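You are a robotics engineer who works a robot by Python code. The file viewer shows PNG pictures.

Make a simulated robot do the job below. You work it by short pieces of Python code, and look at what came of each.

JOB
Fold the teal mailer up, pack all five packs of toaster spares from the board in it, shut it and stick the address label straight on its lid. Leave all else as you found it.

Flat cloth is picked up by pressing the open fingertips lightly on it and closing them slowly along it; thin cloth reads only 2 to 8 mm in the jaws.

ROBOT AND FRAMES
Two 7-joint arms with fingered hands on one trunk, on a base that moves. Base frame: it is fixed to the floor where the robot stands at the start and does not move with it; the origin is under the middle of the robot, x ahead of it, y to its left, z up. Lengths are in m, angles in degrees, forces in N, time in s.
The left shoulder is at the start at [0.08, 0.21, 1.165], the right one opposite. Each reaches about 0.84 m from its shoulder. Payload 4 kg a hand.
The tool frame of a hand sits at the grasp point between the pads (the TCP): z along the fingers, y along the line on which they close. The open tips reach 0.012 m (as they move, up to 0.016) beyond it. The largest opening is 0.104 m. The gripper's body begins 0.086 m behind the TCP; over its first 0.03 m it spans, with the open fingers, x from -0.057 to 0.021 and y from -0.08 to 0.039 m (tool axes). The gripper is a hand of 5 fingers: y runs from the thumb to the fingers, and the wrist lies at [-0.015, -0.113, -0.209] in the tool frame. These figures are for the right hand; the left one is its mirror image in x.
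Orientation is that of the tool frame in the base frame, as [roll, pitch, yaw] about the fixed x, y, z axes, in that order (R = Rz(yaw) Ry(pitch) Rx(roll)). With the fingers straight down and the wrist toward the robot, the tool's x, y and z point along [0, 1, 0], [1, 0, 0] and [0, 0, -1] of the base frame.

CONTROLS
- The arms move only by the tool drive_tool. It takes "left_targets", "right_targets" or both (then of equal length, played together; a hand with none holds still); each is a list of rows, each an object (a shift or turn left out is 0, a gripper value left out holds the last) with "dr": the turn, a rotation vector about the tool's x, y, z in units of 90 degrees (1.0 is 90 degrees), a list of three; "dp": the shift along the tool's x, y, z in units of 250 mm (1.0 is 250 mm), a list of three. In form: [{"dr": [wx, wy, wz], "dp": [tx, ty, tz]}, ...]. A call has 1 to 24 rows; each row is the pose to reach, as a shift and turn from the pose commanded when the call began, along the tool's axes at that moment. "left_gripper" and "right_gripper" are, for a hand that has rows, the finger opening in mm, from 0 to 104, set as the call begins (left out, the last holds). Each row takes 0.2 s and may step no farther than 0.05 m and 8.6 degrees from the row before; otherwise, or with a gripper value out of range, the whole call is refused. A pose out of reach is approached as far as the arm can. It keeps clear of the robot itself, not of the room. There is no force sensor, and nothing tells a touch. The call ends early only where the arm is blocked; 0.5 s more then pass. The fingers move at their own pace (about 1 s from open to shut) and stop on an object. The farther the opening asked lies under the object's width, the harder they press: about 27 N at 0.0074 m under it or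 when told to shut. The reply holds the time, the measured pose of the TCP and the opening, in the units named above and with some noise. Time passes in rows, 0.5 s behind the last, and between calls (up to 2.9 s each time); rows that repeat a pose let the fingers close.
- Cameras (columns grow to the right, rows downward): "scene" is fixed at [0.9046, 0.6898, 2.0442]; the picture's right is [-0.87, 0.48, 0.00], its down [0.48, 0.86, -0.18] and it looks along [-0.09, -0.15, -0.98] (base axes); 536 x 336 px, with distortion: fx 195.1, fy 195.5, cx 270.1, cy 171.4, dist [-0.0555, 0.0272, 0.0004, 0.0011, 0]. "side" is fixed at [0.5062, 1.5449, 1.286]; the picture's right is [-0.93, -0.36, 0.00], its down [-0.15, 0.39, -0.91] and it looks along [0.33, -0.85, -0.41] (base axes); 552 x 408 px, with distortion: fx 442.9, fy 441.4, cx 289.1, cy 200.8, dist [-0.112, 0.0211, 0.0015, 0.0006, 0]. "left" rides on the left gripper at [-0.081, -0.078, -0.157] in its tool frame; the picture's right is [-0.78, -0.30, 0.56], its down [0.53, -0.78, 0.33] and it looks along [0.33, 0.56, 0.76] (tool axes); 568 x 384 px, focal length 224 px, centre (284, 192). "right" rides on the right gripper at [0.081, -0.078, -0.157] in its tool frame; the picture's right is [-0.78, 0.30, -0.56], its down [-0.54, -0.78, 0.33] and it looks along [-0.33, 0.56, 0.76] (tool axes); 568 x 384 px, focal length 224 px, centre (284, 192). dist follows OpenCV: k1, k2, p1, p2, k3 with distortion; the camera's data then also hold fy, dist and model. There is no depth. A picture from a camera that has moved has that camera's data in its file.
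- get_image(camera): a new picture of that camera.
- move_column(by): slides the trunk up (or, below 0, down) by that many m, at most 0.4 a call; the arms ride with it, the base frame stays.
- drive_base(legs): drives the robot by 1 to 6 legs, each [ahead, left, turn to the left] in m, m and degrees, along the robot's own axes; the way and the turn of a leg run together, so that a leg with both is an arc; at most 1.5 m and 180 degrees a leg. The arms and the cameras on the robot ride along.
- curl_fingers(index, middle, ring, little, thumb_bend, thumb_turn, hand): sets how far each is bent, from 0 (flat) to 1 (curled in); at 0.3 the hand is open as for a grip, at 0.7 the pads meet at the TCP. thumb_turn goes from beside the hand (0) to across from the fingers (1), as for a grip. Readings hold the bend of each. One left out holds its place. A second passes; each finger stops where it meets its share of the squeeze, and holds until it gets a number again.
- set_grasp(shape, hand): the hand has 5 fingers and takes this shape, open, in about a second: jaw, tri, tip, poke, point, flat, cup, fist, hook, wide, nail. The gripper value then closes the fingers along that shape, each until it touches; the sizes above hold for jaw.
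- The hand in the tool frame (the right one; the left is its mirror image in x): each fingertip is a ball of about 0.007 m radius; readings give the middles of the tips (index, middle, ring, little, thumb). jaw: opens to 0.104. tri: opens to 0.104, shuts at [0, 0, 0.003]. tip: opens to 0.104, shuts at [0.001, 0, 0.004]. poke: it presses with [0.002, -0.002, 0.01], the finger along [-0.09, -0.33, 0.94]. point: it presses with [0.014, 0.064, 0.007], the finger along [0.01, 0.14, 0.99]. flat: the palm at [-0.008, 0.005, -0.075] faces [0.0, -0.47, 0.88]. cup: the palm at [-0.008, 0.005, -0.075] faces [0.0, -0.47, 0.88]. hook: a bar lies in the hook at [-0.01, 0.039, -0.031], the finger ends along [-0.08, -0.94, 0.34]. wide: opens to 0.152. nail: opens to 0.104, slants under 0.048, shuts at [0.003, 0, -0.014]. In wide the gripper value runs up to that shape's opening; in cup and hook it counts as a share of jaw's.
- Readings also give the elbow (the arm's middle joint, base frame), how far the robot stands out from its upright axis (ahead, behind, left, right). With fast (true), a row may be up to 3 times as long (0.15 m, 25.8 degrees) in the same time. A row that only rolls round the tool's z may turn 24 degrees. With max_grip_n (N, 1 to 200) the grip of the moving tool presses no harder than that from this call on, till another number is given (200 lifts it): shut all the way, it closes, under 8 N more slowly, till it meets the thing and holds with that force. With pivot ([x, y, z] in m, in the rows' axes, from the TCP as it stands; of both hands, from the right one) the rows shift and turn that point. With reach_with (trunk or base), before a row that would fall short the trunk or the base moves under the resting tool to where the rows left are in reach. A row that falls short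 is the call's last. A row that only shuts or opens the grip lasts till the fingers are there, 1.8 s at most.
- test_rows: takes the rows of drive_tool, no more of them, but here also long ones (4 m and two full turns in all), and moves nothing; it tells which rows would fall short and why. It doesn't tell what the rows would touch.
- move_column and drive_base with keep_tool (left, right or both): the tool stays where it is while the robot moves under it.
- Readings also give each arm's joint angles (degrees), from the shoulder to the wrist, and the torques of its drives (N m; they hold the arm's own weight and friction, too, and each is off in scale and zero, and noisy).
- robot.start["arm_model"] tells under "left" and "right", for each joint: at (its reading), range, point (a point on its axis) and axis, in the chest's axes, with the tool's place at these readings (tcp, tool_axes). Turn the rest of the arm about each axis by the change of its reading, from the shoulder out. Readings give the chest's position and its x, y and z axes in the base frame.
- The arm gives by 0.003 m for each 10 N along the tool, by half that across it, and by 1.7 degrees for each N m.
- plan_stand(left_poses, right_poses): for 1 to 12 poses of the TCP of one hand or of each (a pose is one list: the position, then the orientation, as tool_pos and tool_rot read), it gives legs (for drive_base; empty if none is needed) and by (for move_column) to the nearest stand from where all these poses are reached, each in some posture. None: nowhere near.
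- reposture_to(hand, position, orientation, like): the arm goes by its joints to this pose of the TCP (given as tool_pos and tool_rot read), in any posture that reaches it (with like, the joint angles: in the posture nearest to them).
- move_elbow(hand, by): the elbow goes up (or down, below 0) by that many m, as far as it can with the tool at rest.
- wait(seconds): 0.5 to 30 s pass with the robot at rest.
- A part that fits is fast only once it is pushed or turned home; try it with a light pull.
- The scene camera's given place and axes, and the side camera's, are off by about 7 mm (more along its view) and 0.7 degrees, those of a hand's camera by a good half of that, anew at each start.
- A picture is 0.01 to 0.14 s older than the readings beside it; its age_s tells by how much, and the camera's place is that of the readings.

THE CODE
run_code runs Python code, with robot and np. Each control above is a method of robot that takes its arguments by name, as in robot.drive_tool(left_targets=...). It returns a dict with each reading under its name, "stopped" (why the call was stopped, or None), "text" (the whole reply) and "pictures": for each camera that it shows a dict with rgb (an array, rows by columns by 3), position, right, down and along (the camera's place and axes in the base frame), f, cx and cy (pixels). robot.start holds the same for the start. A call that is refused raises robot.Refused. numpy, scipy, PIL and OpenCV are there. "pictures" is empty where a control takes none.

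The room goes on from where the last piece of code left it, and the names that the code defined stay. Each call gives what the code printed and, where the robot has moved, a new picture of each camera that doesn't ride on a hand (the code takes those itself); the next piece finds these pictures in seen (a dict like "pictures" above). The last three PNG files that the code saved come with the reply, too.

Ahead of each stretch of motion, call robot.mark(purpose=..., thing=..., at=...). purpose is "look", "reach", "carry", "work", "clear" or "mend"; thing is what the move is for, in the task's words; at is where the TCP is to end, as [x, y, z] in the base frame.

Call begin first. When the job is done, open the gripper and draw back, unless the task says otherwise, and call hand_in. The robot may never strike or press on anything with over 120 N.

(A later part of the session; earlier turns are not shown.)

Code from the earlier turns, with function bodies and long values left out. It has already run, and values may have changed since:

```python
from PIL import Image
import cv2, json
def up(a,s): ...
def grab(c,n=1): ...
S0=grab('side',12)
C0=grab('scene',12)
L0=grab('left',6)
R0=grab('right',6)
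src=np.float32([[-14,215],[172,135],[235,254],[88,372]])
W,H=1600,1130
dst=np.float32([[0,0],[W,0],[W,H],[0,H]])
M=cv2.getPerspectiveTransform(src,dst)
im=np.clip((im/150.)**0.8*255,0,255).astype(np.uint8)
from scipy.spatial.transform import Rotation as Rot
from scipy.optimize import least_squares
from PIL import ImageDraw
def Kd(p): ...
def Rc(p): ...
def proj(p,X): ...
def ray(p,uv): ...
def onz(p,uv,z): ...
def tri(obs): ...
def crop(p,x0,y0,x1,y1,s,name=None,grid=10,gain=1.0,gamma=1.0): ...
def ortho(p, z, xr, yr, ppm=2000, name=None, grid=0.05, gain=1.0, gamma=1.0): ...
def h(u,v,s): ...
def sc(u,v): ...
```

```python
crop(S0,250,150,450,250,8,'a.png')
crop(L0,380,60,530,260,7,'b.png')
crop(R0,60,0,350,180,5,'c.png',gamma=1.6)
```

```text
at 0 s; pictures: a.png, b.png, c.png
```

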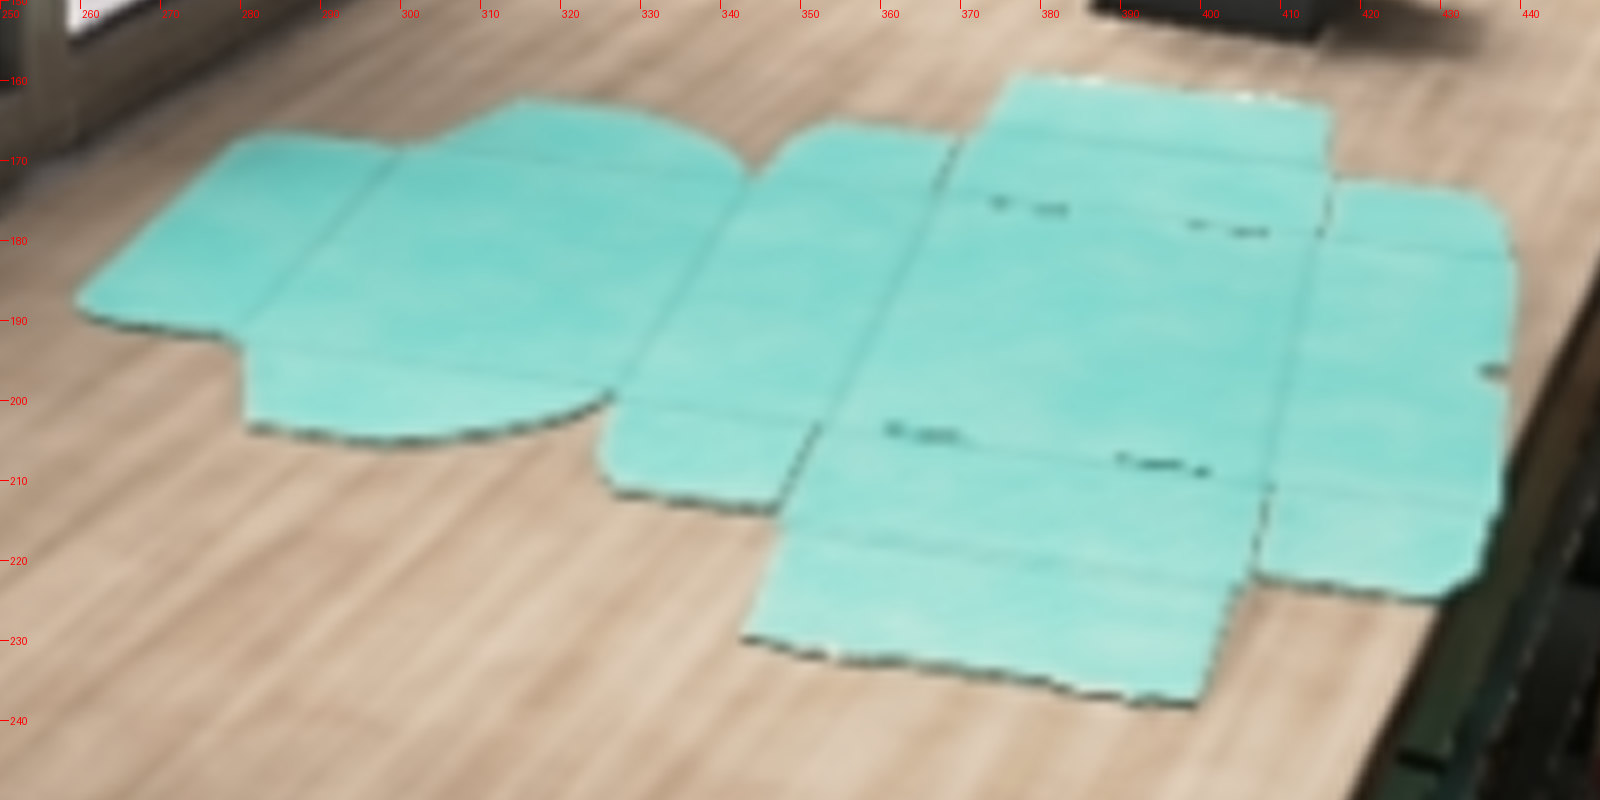

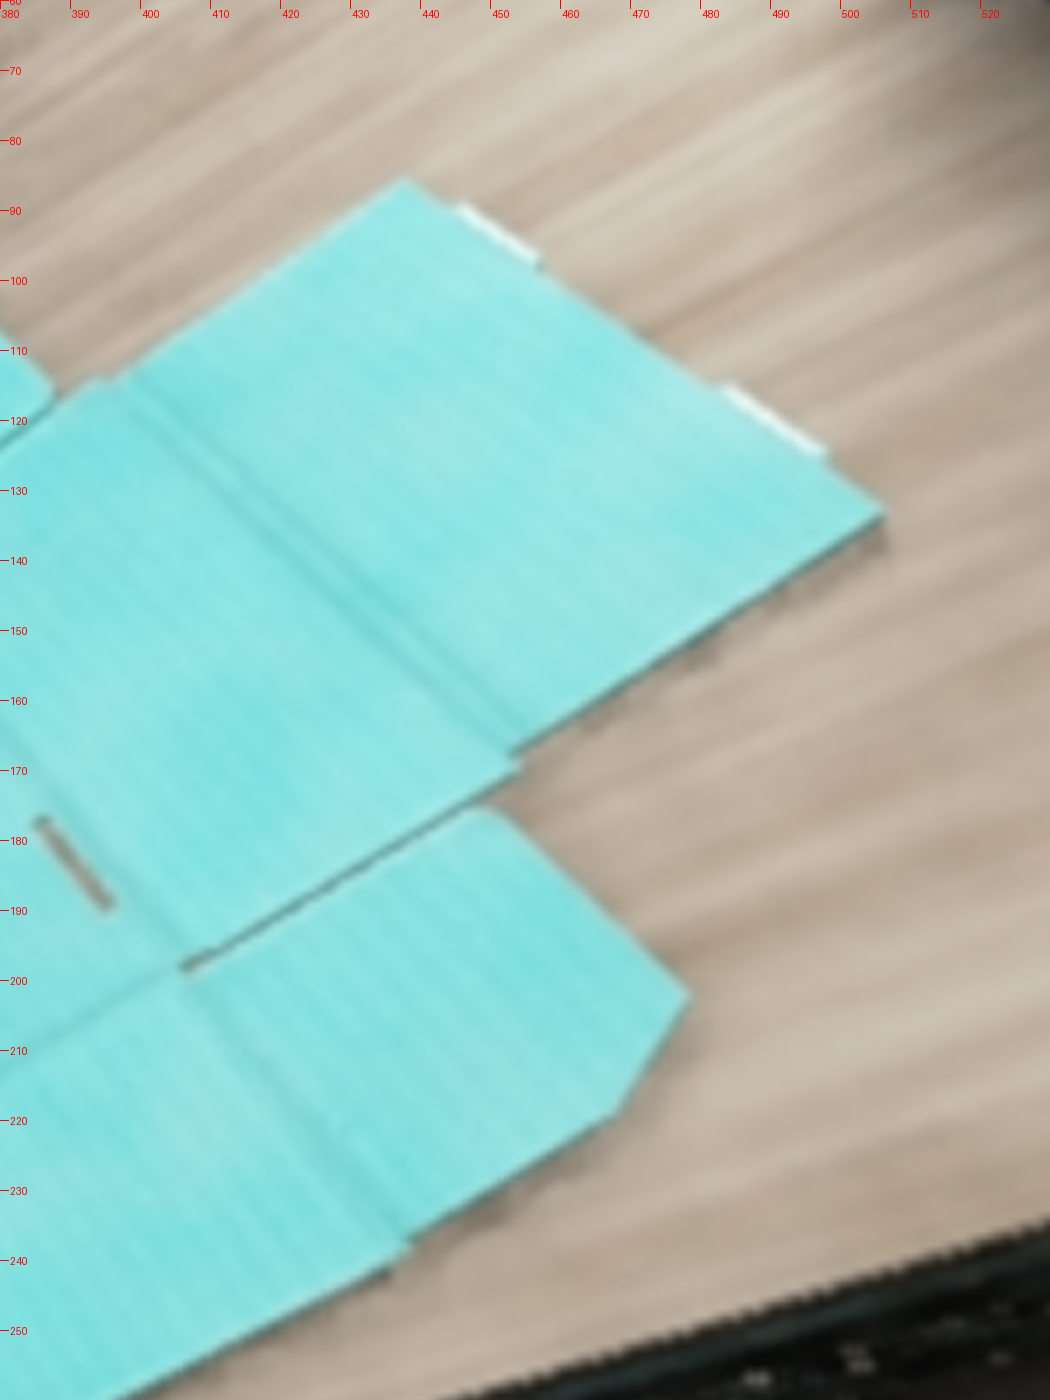

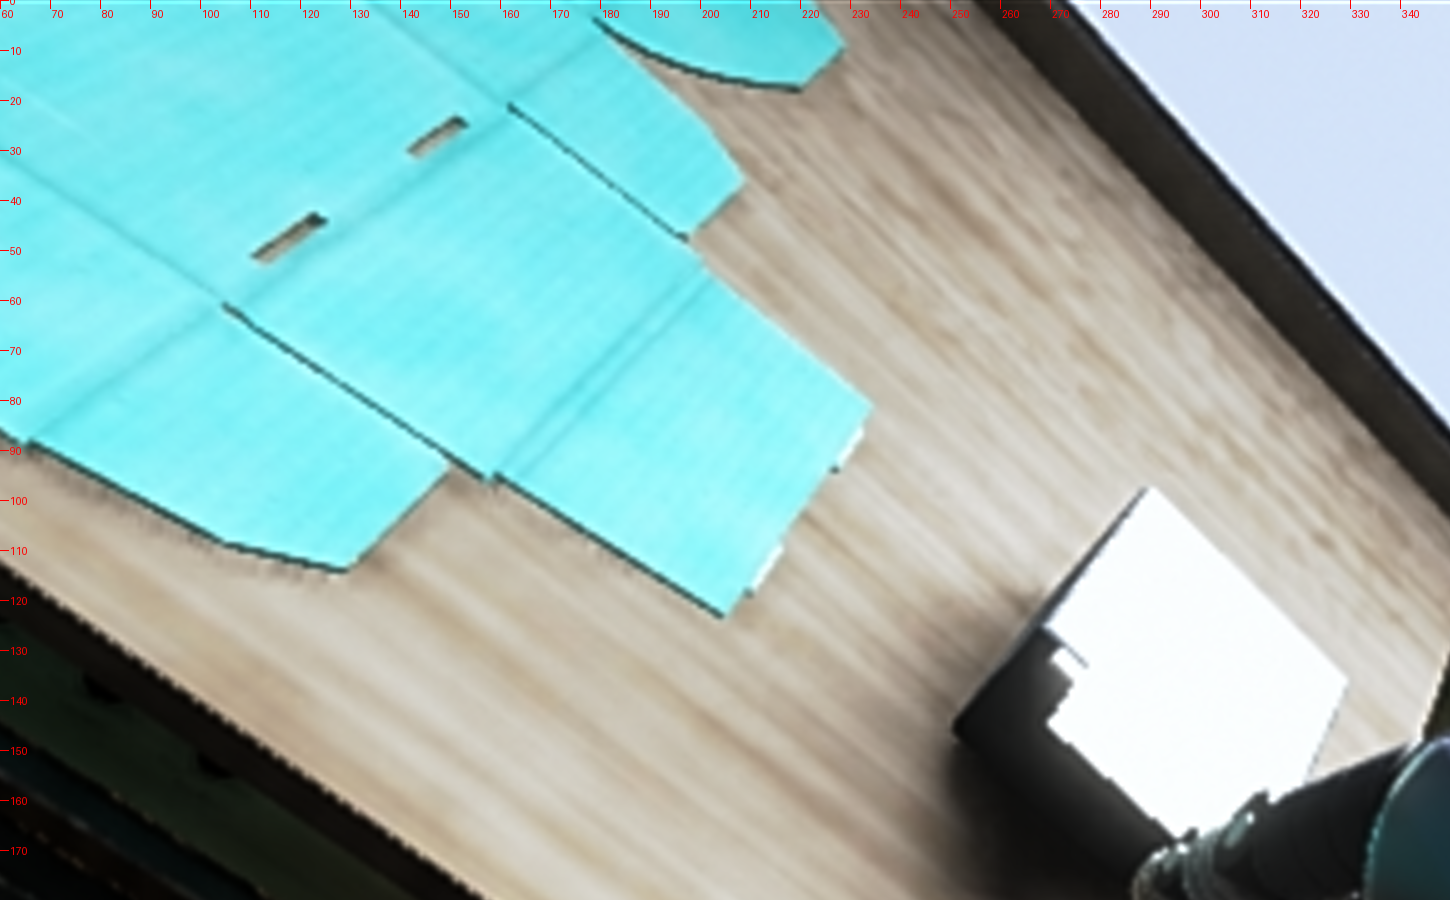

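```python
from scipy.ndimage import map_coordinates, gaussian_filter
def T(R=np.eye(3),t=(0,0,0)):
    M=np.eye(4); M[:3,:3]=R; M[:3,3]=t; return M
def rx(a): return Rot.from_euler('x',a,degrees=True).as_matrix()
def ry(a): return Rot.from_euler('y',a,degrees=True).as_matrix()
def rz(a): return Rot.from_euler('z',a,degrees=True).as_matrix()
def ap(M,P): P=np.atleast_2d(np.array(P,float)); return P@M[:3,:3].T+M[:3,3]
G=dict(a=0.076,b=0.121,hf=0.077,bf=0.1185,le=0.070,he=0.074,ho=0.079,sp=0.006,hi=0.075,ai=0.0715,hb=0.078,ll=0.149,bl=0.111,lt=0.072,bt=0.108,lw=0.070,sl=0.115,ao=0.076,e0=0.002)
ST=dict(x=0.676,y=0.30,z=0.765,yaw=2.1,pitch=0,roll=0,F=2,B=1,FL=2,FR=2,BL=2,BR=2,OL=2,OR=2,SL=1,SR=1,IL=1,IR=1,Lid=0,Tk=2,WL=2,WR=2)
def hinge(origin,dirdeg,ang):
    # child frame: x away from the hinge, y along it, z the inner face's normal
    return T(rz(dirdeg),origin)@T(ry(-ang))
def frames(s,g=None):
    g=g or G
    Fm={}
    B=T(rz(s['yaw'])@ry(s['pitch'])@rx(s['roll']),(s['x'],s['y'],s['z'])); Fm['base']=B
    Fm['F']=B@hinge((-g['a'],0,0),180,s['F']); Fm['B']=B@hinge((g['a'],0,0),0,s['B'])
    Fm['FL']=Fm['F']@hinge((0,-g['bf'],0),-90,s['FL']); Fm['FR']=Fm['F']@hinge((0,g['bf'],0),90,s['FR'])
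    Fm['BL']=Fm['B']@hinge((0,g['bf'],0),90,s['BL']); Fm['BR']=Fm['B']@hinge((0,-g['bf'],0),-90,s['BR'])
    for k,sg in (('L',1),('R',-1)):
        Fm['O'+k]=B@hinge((0,sg*g['b'],0),90*sg,s['O'+k])
        Fm['S'+k]=Fm['O'+k]@hinge((g['ho'],0,0),0,s['S'+k])
        Fm['I'+k]=Fm['S'+k]@hinge((g['sp'],0,0),0,s['I'+k])
    Fm['Lid']=Fm['B']@hinge((g['hb'],0,0),0,s['Lid'])
    Fm['Tk']=Fm['Lid']@hinge((g['ll'],0,0),0,s['Tk'])
    Fm['WL']=Fm['Lid']@hinge((0,g['bl'],0),90,s['WL']); Fm['WR']=Fm['Lid']@hinge((0,-g['bl'],0),-90,s['WR'])
    return Fm
def polys(g=None):
    g=g or G; Pm={}
    rect=lambda l,w:[(0,-w),(l,-w),(l,w),(0,w)]
    Pm['base']=[(-g['a'],-g['b']),(g['a'],-g['b']),(g['a'],g['b']),(-g['a'],g['b'])]
    Pm['F']=rect(g['hf'],g['bf']); Pm['B']=rect(g['hb'],g['bf'])
    ear=lambda sg:[(0,sg*g['e0']),(g['le'],sg*(g['e0']+.001)),(g['le'],sg*(g['he']-0.016)),(g['le']-0.023,sg*(g['he']-0.003)),(0,sg*g['he'])]
    Pm['FL']=ear(1);Pm['FR']=ear(-1);Pm['BL']=ear(-1);Pm['BR']=ear(1)
    for k in 'LR':
        Pm['O'+k]=rect(g['ho'],g['ao']); Pm['S'+k]=rect(g['sp'],g['ai']); Pm['I'+k]=rect(g['hi'],g['ai'])
    Pm['Lid']=rect(g['ll'],g['bl'])
    Pm['Tk']=[(0,-g['bt']),(g['lt']-0.018,-g['bt']),(g['lt']-0.005,-g['bt']+0.005),(g['lt'],-g['bt']+0.018),(g['lt'],g['bt']-0.018),(g['lt']-0.005,g['bt']-0.005),(g['lt']-0.018,g['bt']),(0,g['bt'])]
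    w=[(0,0.002),(0.015,0.006),(0.03,0.016),(0.047,0.034),(0.06,0.053),(g['lw'],0.072),(g['lw'],0.12),(0,g['ll']-0.005)]
    Pm['WL']=[(x,-y) for x,y in w]; Pm['WR']=w
    return {k:np.c_[np.array(v),np.zeros(len(v))] for k,v in Pm.items()}
def overlay(p,s,box,sc_,name=None,extra=None,keys=None,**kw):
    I=crop(p,*box,sc_,**kw); D=ImageDraw.Draw(I)
    if s is not None:
        Fm=frames(s); Pm=polys()
        for k in (keys or Pm):
            W=ap(Fm[k],Pm[k]); 
            for i in range(len(W)):
                seg=np.linspace(W[i],W[(i+1)%len(W)],8); uv=proj(p,seg)
                uv=(uv-np.array(box[:2]))*sc_
                for j in range(7):
                    if np.isfinite(uv[j:j+2]).all() and np.abs(uv[j:j+2]).max()<1e4: D.line([tuple(uv[j]),tuple(uv[j+1])],fill=(255,0,255))
    if extra is not None:
        for q in (proj(p,extra)-np.array(box[:2]))*sc_:
            if np.isfinite(q).all(): D.ellipse([q[0]-3,q[1]-3,q[0]+3,q[1]+3],outline=(255,255,0))
    if name: I.save(name)
    return I
overlay(L0,ST,(220,60,520,330),5,'a.png',gamma=1.8)
overlay(S0,ST,(250,150,450,250),7,'b.png',gamma=1.8)
overlay(R0,ST,(0,0,250,140),6,'c.png',gamma=2.2)
```

```text
at 0 s; pictures: a.png, b.png, c.png
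```

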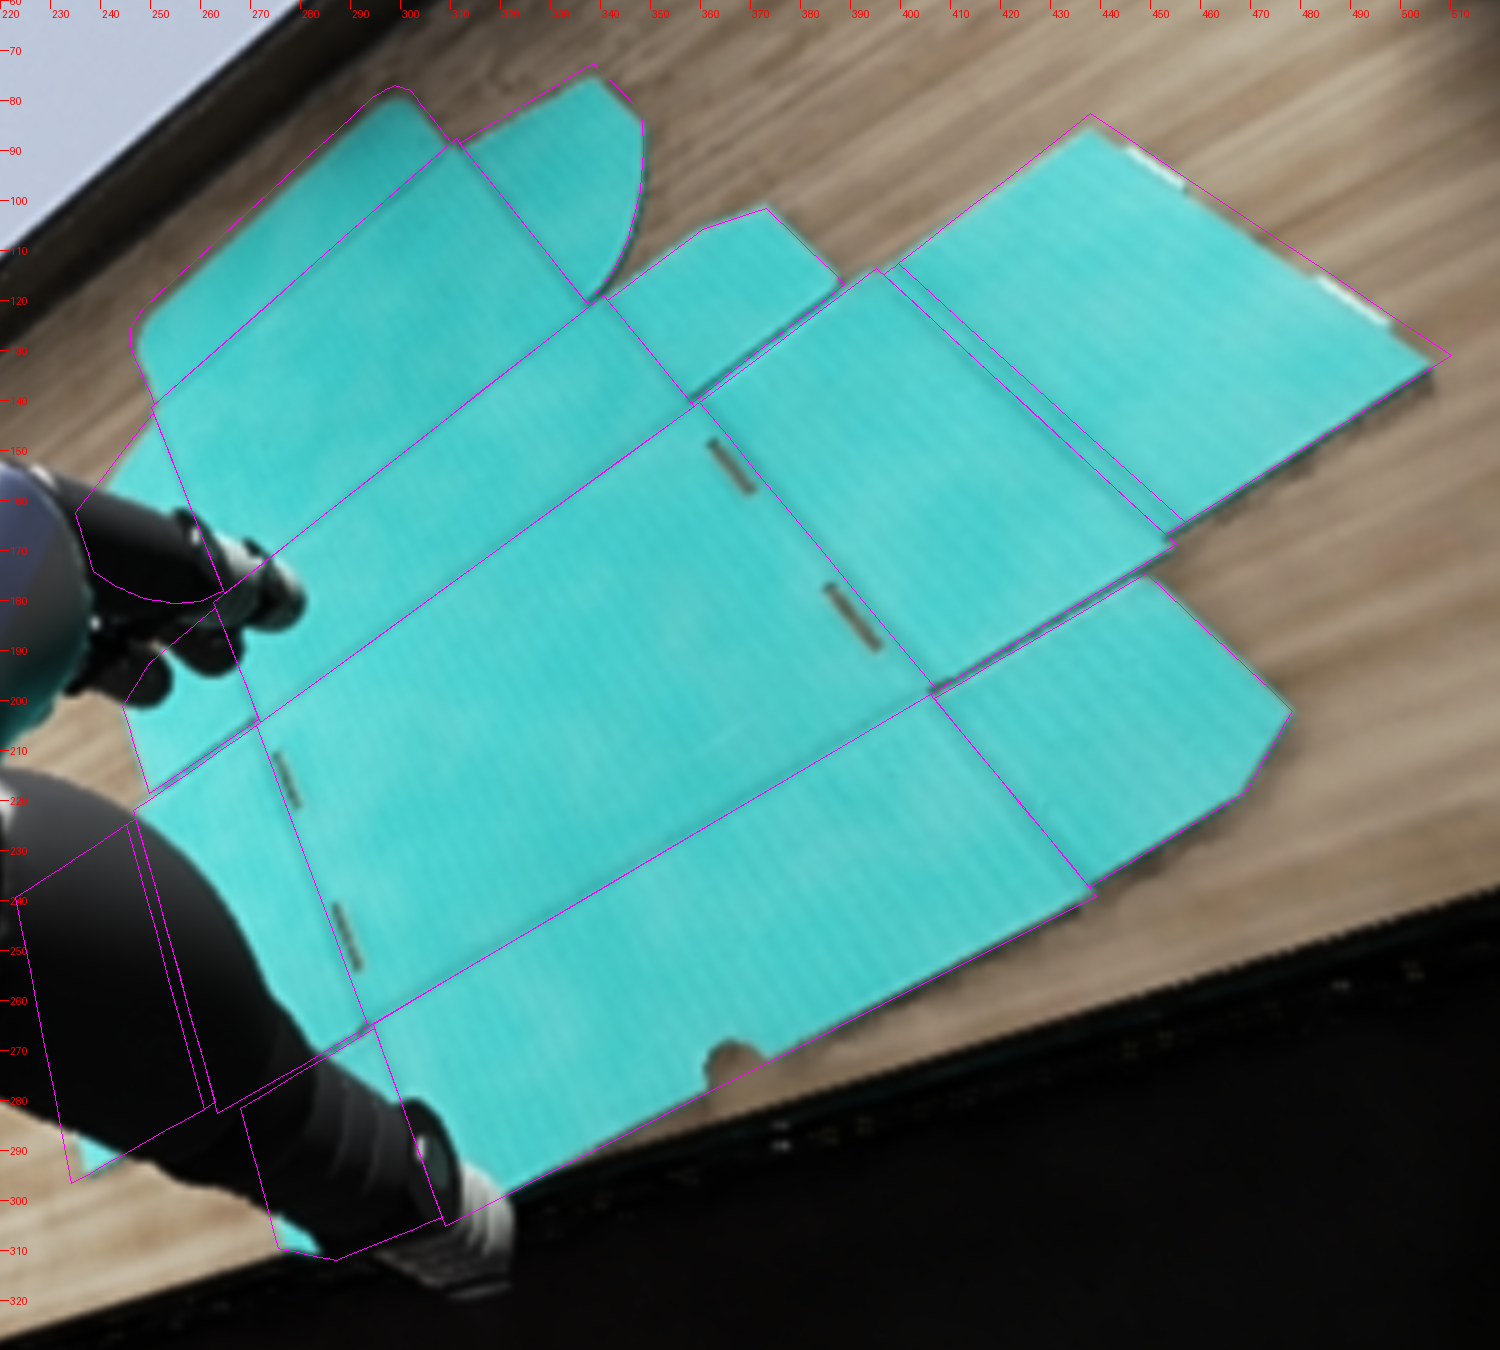

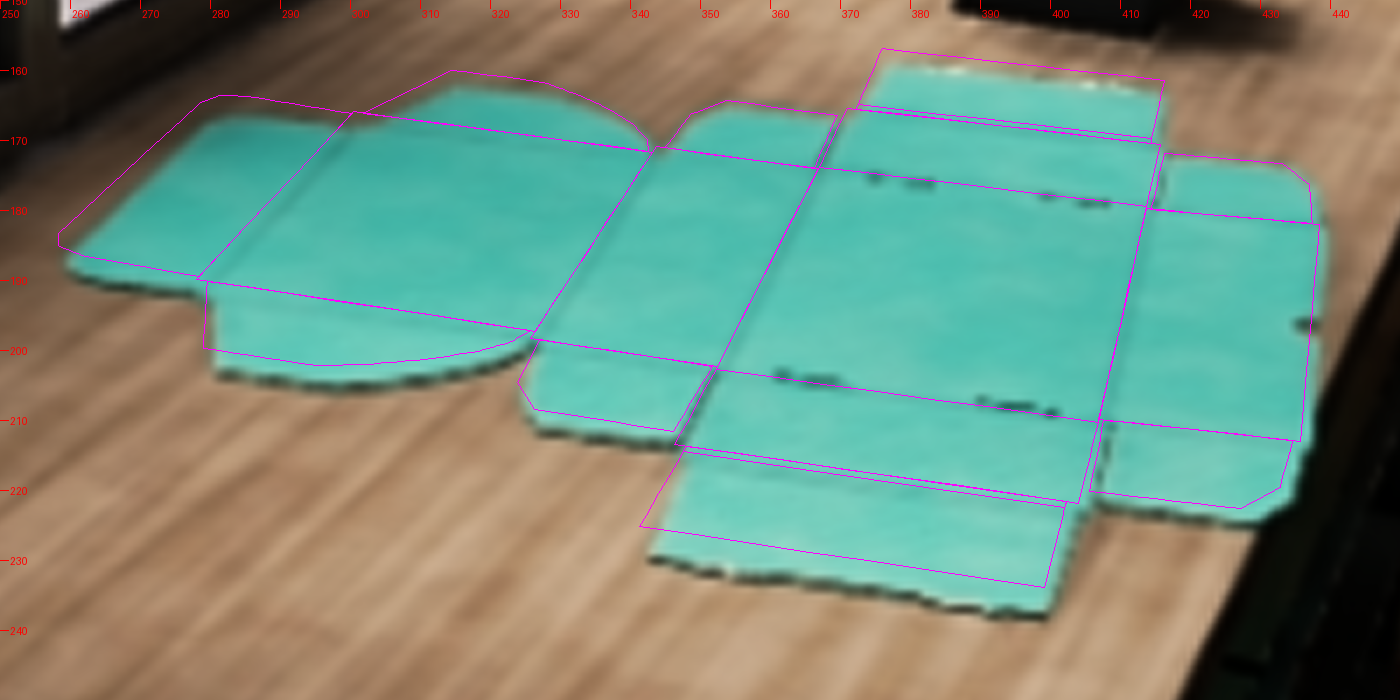

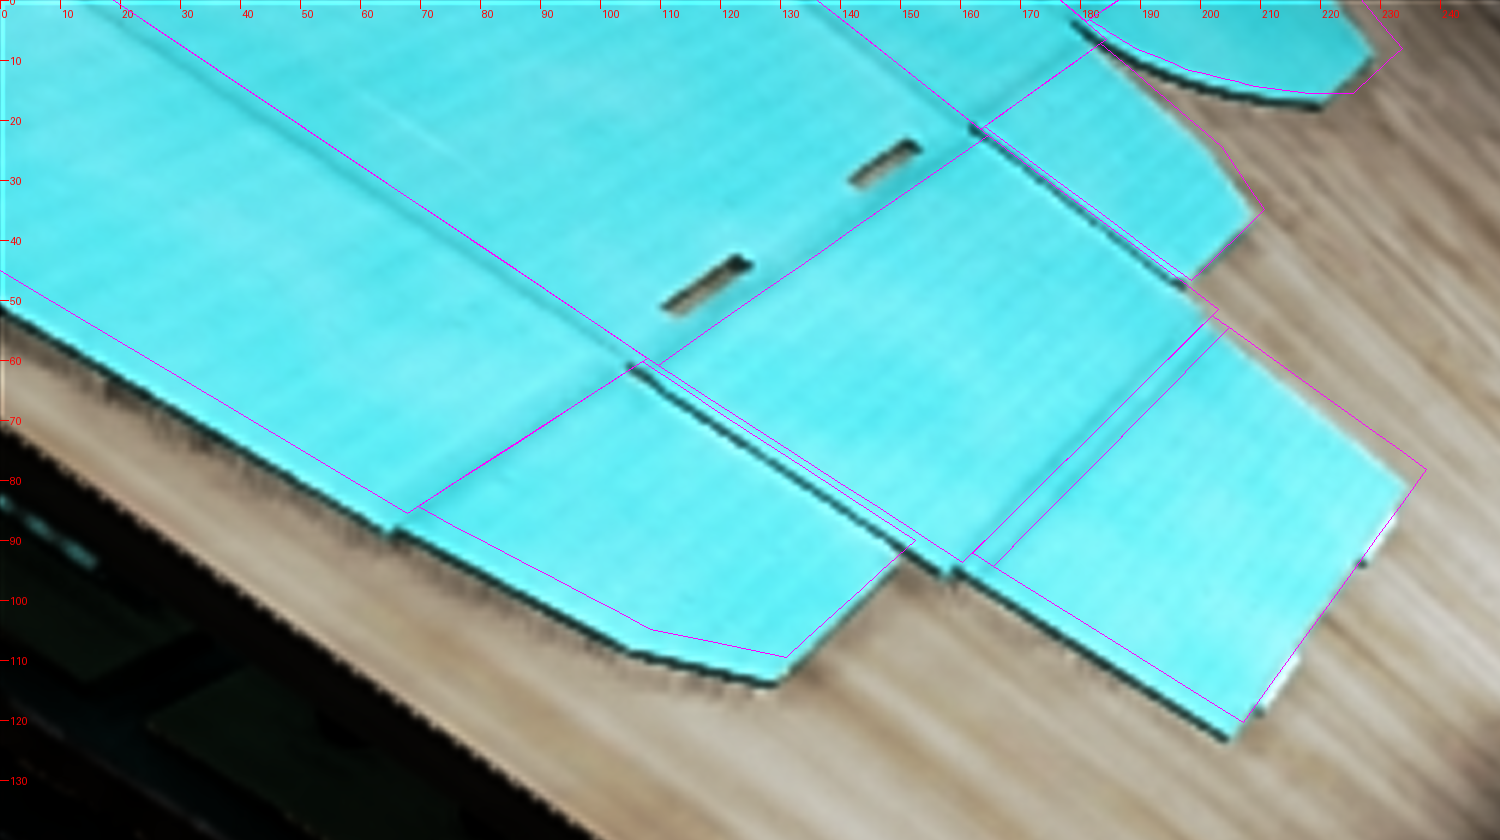

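```python
CAMFIX={c:np.zeros(6) for c in ['scene','side','left','right']}   # rotation (rad, camera axes), shift (m, camera axes)
def fixed(p,d):
    q=dict(p); R=Rc(p); R2=Rot.from_rotvec(d[:3]).as_matrix()@R
    q['right'],q['down'],q['along']=R2; q['position']=p['position']+R.T@d[3:6]; return q
RAW={'left':L0,'right':R0,'side':S0,'scene':C0}
# outline edges (panel, i, j) and creases
OUT=[('F',1,2),('Tk',0,1),('Tk',3,4),('Tk',6,7)]+[(e,i,i+1) for e in ('FL','FR','BL','BR') for i in (1,3)]+[(k,i,i+1) for k in ('IL','IR') for i in (0,1,2)]+[(k,5,6) for k in('WL','WR')]
CRE=[('F',3,0),('B',3,0),('Lid',3,0),('Tk',7,0),('OL',3,0),('OR',3,0),('SR',3,0),('IR',3,0),('FR',4,0),('BR',4,0),('FL',4,0),('BL',4,0),('WR',7,0),('WL',7,0)]
def segpts(Fm,Pm,e,ts): 
    W=ap(Fm[e[0]],Pm[e[0]][[e[1],e[2]]]); return W[0]+(W[1]-W[0])*np.array(ts)[:,None]
def detect(p,s,g,rng=4):
    Fm=frames(s,g);Pm=polys(g); a=p['avg']; teal=a[...,1]-a[...,0]; lum=a[...,1]
    obs=[]
    for kind,EE in (('o',OUT),('c',CRE)):
        for e in EE:
            for t0,t1 in ((.12,.35),(.38,.62),(.65,.88)):
                if e[0] in('IL','IR') and e[1]==1 and t0!=.38: continue
                if e[0] in('IL','IR') and e[1]==1: t0,t1=.42,.58
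                if e==('F',1,2) and t0==.38: continue
                X=segpts(Fm,Pm,e,np.linspace(t0,t1,11)); uv=proj(p,X)
                if not np.isfinite(uv).all() or uv.min()<4 or uv[:,0].max()>a.shape[1]-5 or uv[:,1].max()>a.shape[0]-5: continue
                d=uv[-1]-uv[0]; d/=np.linalg.norm(d); n=np.array([-d[1],d[0]])
                c=proj(p,ap(Fm[e[0]],Pm[e[0]].mean(0)))[0]
                if n@(c-uv[5])>0: n=-n
                ss=np.arange(-rng,rng+.01,.1)
                Q=uv[:,None,:]+ss[None,:,None]*n
                pr=map_coordinates(teal,[Q[...,1],Q[...,0]],order=1).mean(0)
                if kind=='o':
                    hi_=pr[:8].mean(); lo=pr[-8:].mean()
                    if hi_<35 or lo>8: continue
                    lm=map_coordinates(lum,[Q[...,1],Q[...,0]],order=1).mean(0)
                    if lm[-8:].mean()<60: continue
                    mid=(hi_+lo)/2; i=np.argmax(pr<mid); off=ss[i]-0.1*(mid-pr[i])/(pr[i-1]-pr[i]+1e-9)
                    obs.append((e,(t0+t1)/2,uv[5]+off*n,n,1.0))
                else:
                    if pr.min()<35: continue
                    lm=map_coordinates(lum,[Q[...,1],Q[...,0]],order=3).mean(0)
                    lm=lm-np.linspace(lm[0],lm[-1],len(lm)); m=np.abs(ss)<(1.4 if e[0] in('SR','IR') else rng-1)
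                    i=np.argmin(np.where(m,lm,99))
                    if lm[i]>-3 or not(m[i-1] and m[i+1]): continue
                    obs.append((e,(t0+t1)/2,uv[5]+ss[i]*n,n,1.0))
    return obs
skeys=['x','y','z','yaw','F','B','FL','FR','BL','BR','OL','OR','IL','IR','Lid','Tk','WL','WR']
gkeys=['a','b','hf','bf','le','he','ho','hi','ai','hb','ll','bl','lt','bt','lw','sp']
cams=['left','right','side','scene']
def unpack(v):
    s=dict(ST); g=dict(G); s['SL']=s['SR']=0
    for i,k in enumerate(skeys): s[k]=v[i]
    for i,k in enumerate(gkeys): g[k]=v[len(skeys)+i]
    cf={c:v[len(skeys)+len(gkeys)+6*i:][:6] for i,c in enumerate(cams)}
    return s,g,cf
v=np.r_[[ST[k] for k in skeys],[G[k] for k in gkeys],np.zeros(24)]
for k in ['B','Lid','Tk','IL','IR']: v[skeys.index(k)]=0
v0=v.copy()
for it,rng in enumerate([6,5,4,4]):
    s,g,cf=unpack(v)
    OB={c:detect(fixed(RAW[c],cf[c]),s,g,rng if c!='scene' else 3) for c in cams}
    def res(v):
        s,g,cf=unpack(v);Fm=frames(s,g);Pm=polys(g);r=[]
        for c in cams:
            p=fixed(RAW[c],cf[c]); X=np.array([segpts(Fm,Pm,o[0],[o[1]])[0] for o in OB[c]]); uv=proj(p,X)
            r+=[(uv[i]-o[2])@o[3]/0.25 for i,o in enumerate(OB[c])]
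            k=1 if c in('side','scene') else 0.55
            r+=list(cf[c][:3]/np.radians(0.45*k))+list(cf[c][3:]/(np.array([.004,.004,.007])*k))
        r+=list((v[4:len(skeys)]-1)/3)
        r+=list((v[len(skeys):len(skeys)+len(gkeys)]-v0[len(skeys):len(skeys)+len(gkeys)])/0.003)
        return np.array(r)
    o=least_squares(res,v,loss='soft_l1',x_scale=np.r_[[.001]*3,[1]*(len(skeys)-3),[.001]*len(gkeys),[.003]*24]); v=o.x
    print({c:len(OB[c]) for c in cams},np.sqrt(np.mean(o.fun**2)))
s,g,cf=unpack(v); sd=np.sqrt(np.diag(np.linalg.inv(o.jac.T@o.jac)))
for i,k in enumerate(skeys+gkeys): print(k,round(v[i],4),round(sd[i],4),end=' | ')
print();print({c:(np.degrees(cf[c][:3]).round(2),cf[c][3:].round(4)) for c in cams})
```

```text
{'left': 70, 'right': 29, 'side': 77, 'scene': 90} 1.493920720915406
{'left': 70, 'right': 34, 'side': 83, 'scene': 92} 1.4341129719104493
{'left': 70, 'right': 34, 'side': 85, 'scene': 92} 1.2617277328667962
{'left': 70, 'right': 34, 'side': 85, 'scene': 92} 1.2477312449963238
x 0.6753 0.0025 | y 0.3012 0.0021 | z 0.7624 0.0027 | yaw 2.2665 0.1536 | F -0.7203 0.572 | B -0.5023 0.4787 | FL -0.5293 0.5427 | FR -0.2717 0.4281 | BL -0.4552 0.4564 | BR 0.0222 0.443 | OL -0.2498 1.1382 | OR -0.3213 0.3771 | IL 0.0841 2.4822 | IR 0.0298 0.7463 | Lid 0.6431 0.5829 | Tk -0.3752 0.966 | WL 0.2068 0.547 | WR 0.0938 0.5167 | a 0.0761 0.0004 | b 0.1204 0.0009 | hf 0.0784 0.0005 | bf 0.1195 0.0005 | le 0.0721 0.0003 | he 0.076 0.0004 | ho 0.0802 0.0009 | hi 0.0758 0.0005 | ai 0.0724 0.0003 | hb 0.079 0.0006 | ll 0.1491 0.0009 | bl 0.1114 0.0005 | lt 0.0714 0.0011 | bt 0.1072 0.0005 | lw 0.0689 0.0005 | sp 0.0071 0.0002 | 
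{'left': (array([ 0.22, -0.11, -0.04]), array([ 0.0002,  0.0013, -0.0019])), 'right': (array([ 0.31, -0.1 , -0.22]), array([ 0.0008, -0.001 ,  0.0015])), 'side': (array([ 0.02,  0.2 , -0.5 ]), array([ 0.0015, -0.0005, -0.0033])), 'scene': (array([0.13, 0.01, 0.35]), array([-0.0016,  0.0012,  0.0084]))}
at 0 s; pictures: none, as the robot has not moved
```

```python
G.update(g); ST.update(s)
for k in ['F','B','FL','FR','BL','BR','OL','OR','SL','SR','IL','IR','Lid','Tk','WL','WR']: ST[k]=0.
ST0=dict(ST)
CAMFIX.update({c:cf[c].copy() for c in cams})
def look(c,n=3):
    p=grab(c,n); q=fixed(p,CAMFIX[c]); q['raw']=p; return q
L1,R1,S1,C1=[fixed(RAW[c],CAMFIX[c]) for c in cams]
ortho(C1,0.761,(0.35,1.25),(-0.35,1.45),850,'a.png',grid=0.1)
ortho(S1,0.78,(0.55,1.05),(0.85,1.35),2200,'b.png')
ortho(C1,0.78,(0.55,1.05),(0.85,1.35),2200,'c.png')
```

```text
at 0 s; pictures: a.png, b.png, c.png
```

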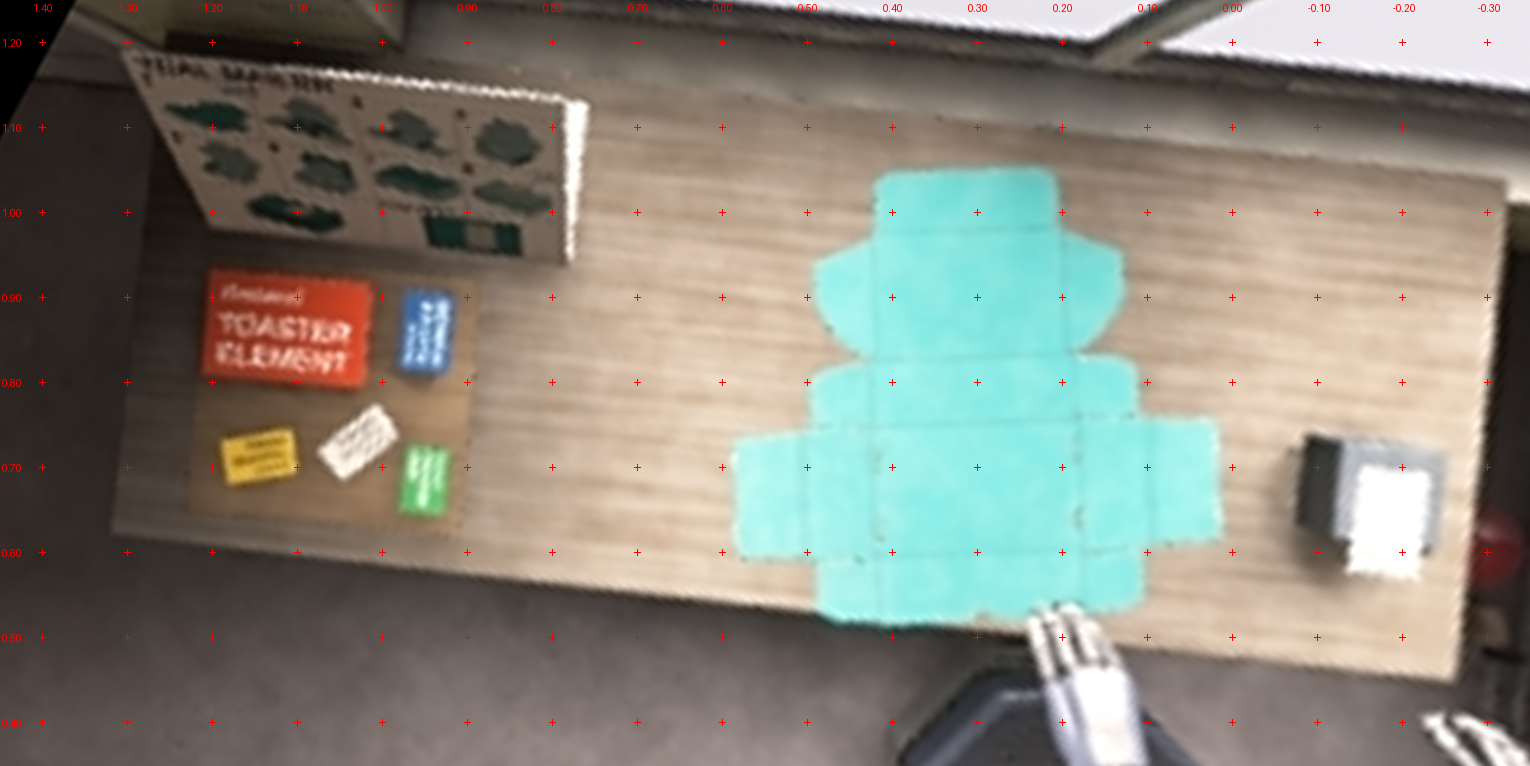

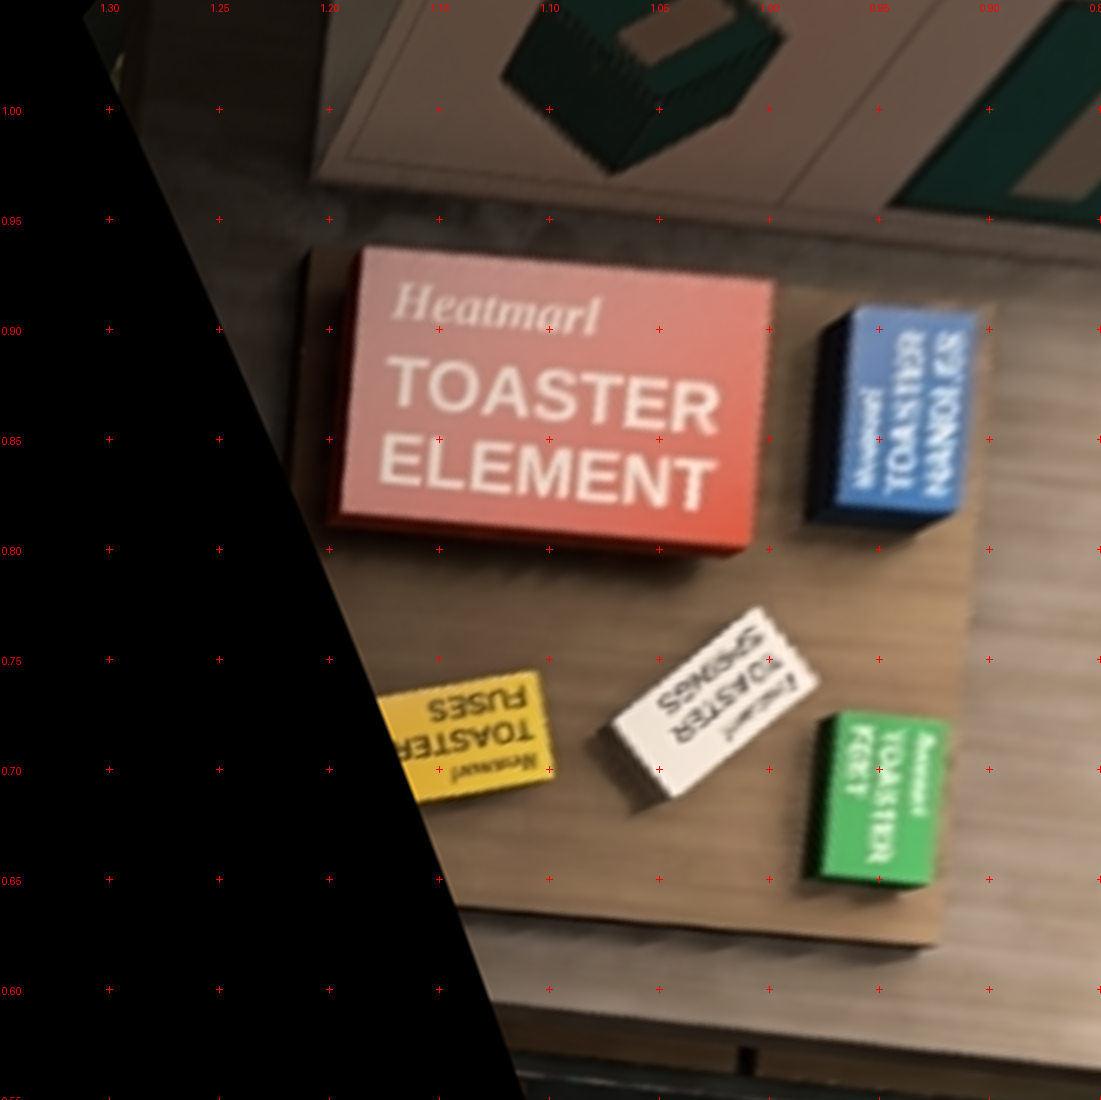

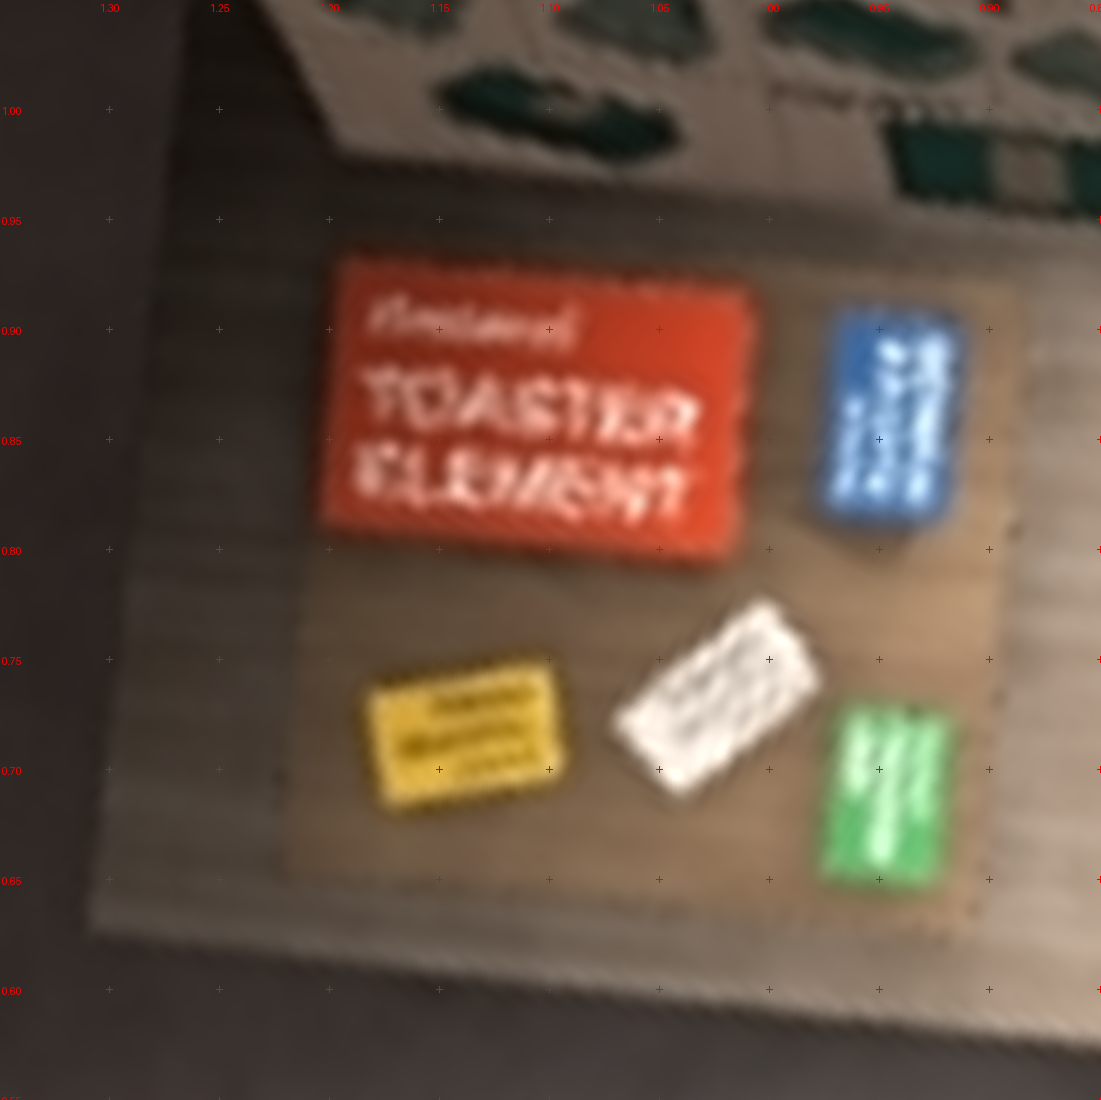

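```python
AM=robot.start['arm_model']
def fk_chest(side,q,allpts=False):
    m=AM[side]; M=np.eye(4); pts=[]; axs=[]
    for i in range(7):
        a=np.array(m['axis'][i]); a=a/np.linalg.norm(a); p=np.array(m['point'][i])
        pts.append(ap(M,p)[0]); axs.append(M[:3,:3]@a)
        R=Rot.from_rotvec(a*np.radians(q[i]-m['at'][i])).as_matrix()
        M=M@T(R,p-R@p)
    R0_=np.array(m['tool_axes']).T; U,_,V=np.linalg.svd(R0_)
    E=M@T(U@V,m['tcp'])
    return (E,np.array(pts),np.array(axs)) if allpts else E
def pose(r,side): return T(Rot.from_euler('xyz',r[side+'_tool_rot'],degrees=True).as_matrix(),r[side+'_tool_pos'])
def chest(r): return T(np.array(r['chest axes']).T,r['chest position'])
st=robot.start
for sd_ in('left','right'):
    E,pts,axs=fk_chest(sd_,st[sd_+'_joint angles'],True)
    print((chest(st)@E)[:3,3],st[sd_+'_tool_pos'])
    print('joint points in tool',ap(np.linalg.inv(E),pts).round(3)); print((axs@E[:3,:3]).round(2)[4:])
tips=np.vstack([ap(pose(st,k),st[k+'_fingertips']) for k in('left','right')])
overlay(S1,None,(405,15,525,135),11,'a.png',extra=tips,gain=1.3)
# left hand seen in its own y-z plane
def plane_view(p,M,xr,yr,ppm,name,grid=0.02,gain=1,gamma=1):
    xs=np.arange(xr[0],xr[1],1/ppm); ys=np.arange(yr[0],yr[1],1/ppm); X,Y=np.meshgrid(xs,ys)
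    uv=np.nan_to_num(proj(p,ap(M,np.stack([X.ravel(),Y.ravel(),0*X.ravel()],1))),nan=-100).astype(np.float32)
    a=p['avg'] if 'avg' in p else p['rgb'].astype(np.float32)
    im=cv2.remap(a.astype(np.float32),uv[:,0].reshape(X.shape),uv[:,1].reshape(X.shape),cv2.INTER_CUBIC)
    I=Image.fromarray((np.clip(im*gain/255,0,1)**gamma*255).astype(np.uint8)); D=ImageDraw.Draw(I)
    for x in np.arange(np.ceil(xr[0]/grid)*grid,xr[1],grid):
        c=(x-xr[0])*ppm; D.text((c-12,2),'%.2f'%x,fill=(255,0,0))
        for y in np.arange(np.ceil(yr[0]/grid)*grid,yr[1],grid):
            r=(y-yr[0])*ppm; D.line([(c-3,r),(c+3,r)],fill=(255,0,0)); D.line([(c,r-3),(c,r+3)],fill=(255,0,0))
    for y in np.arange(np.ceil(yr[0]/grid)*grid,yr[1],grid): D.text((2,(y-yr[0])*ppm-5),'%.2f'%y,fill=(255,0,0))
    if name: I.save(name)
    return I
plane_view(S1,pose(st,'left')@T(np.array([[0,0,1],[1,0,0],[0,1,0.]]),(0.01,0,0)),(-0.2,0.12),(-0.28,0.04),3500,'b.png',gain=1.4)
```

```text
[0.54072394 0.28663908 1.01054714] [0.5433, 0.2874, 1.0078]
joint points in tool [[-0.076 -0.461 -0.226]
 [-0.076 -0.461 -0.156]
 [-0.059 -0.395 -0.097]
 [-0.023 -0.253  0.054]
 [-0.014 -0.22  -0.037]
 [ 0.015 -0.113 -0.209]
 [ 0.015 -0.071 -0.153]]
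[[-0.14 -0.52  0.84]
 [-0.99  0.12 -0.09]
 [ 0.   -0.6  -0.8 ]]
[ 0.41150404 -0.10517387  0.95375459] [0.4145, -0.1067, 0.9512]
joint points in tool [[-0.104 -0.331 -0.283]
 [-0.104 -0.332 -0.213]
 [-0.083 -0.298 -0.133]
 [-0.038 -0.236  0.064]
 [-0.036 -0.208 -0.03 ]
 [-0.015 -0.113 -0.209]
 [-0.015 -0.071 -0.153]]
[[ 0.1   0.46 -0.88]
 [-0.99  0.09 -0.07]
 [ 0.    0.6   0.8 ]]
at 0 s; pictures: a.png, b.png
```

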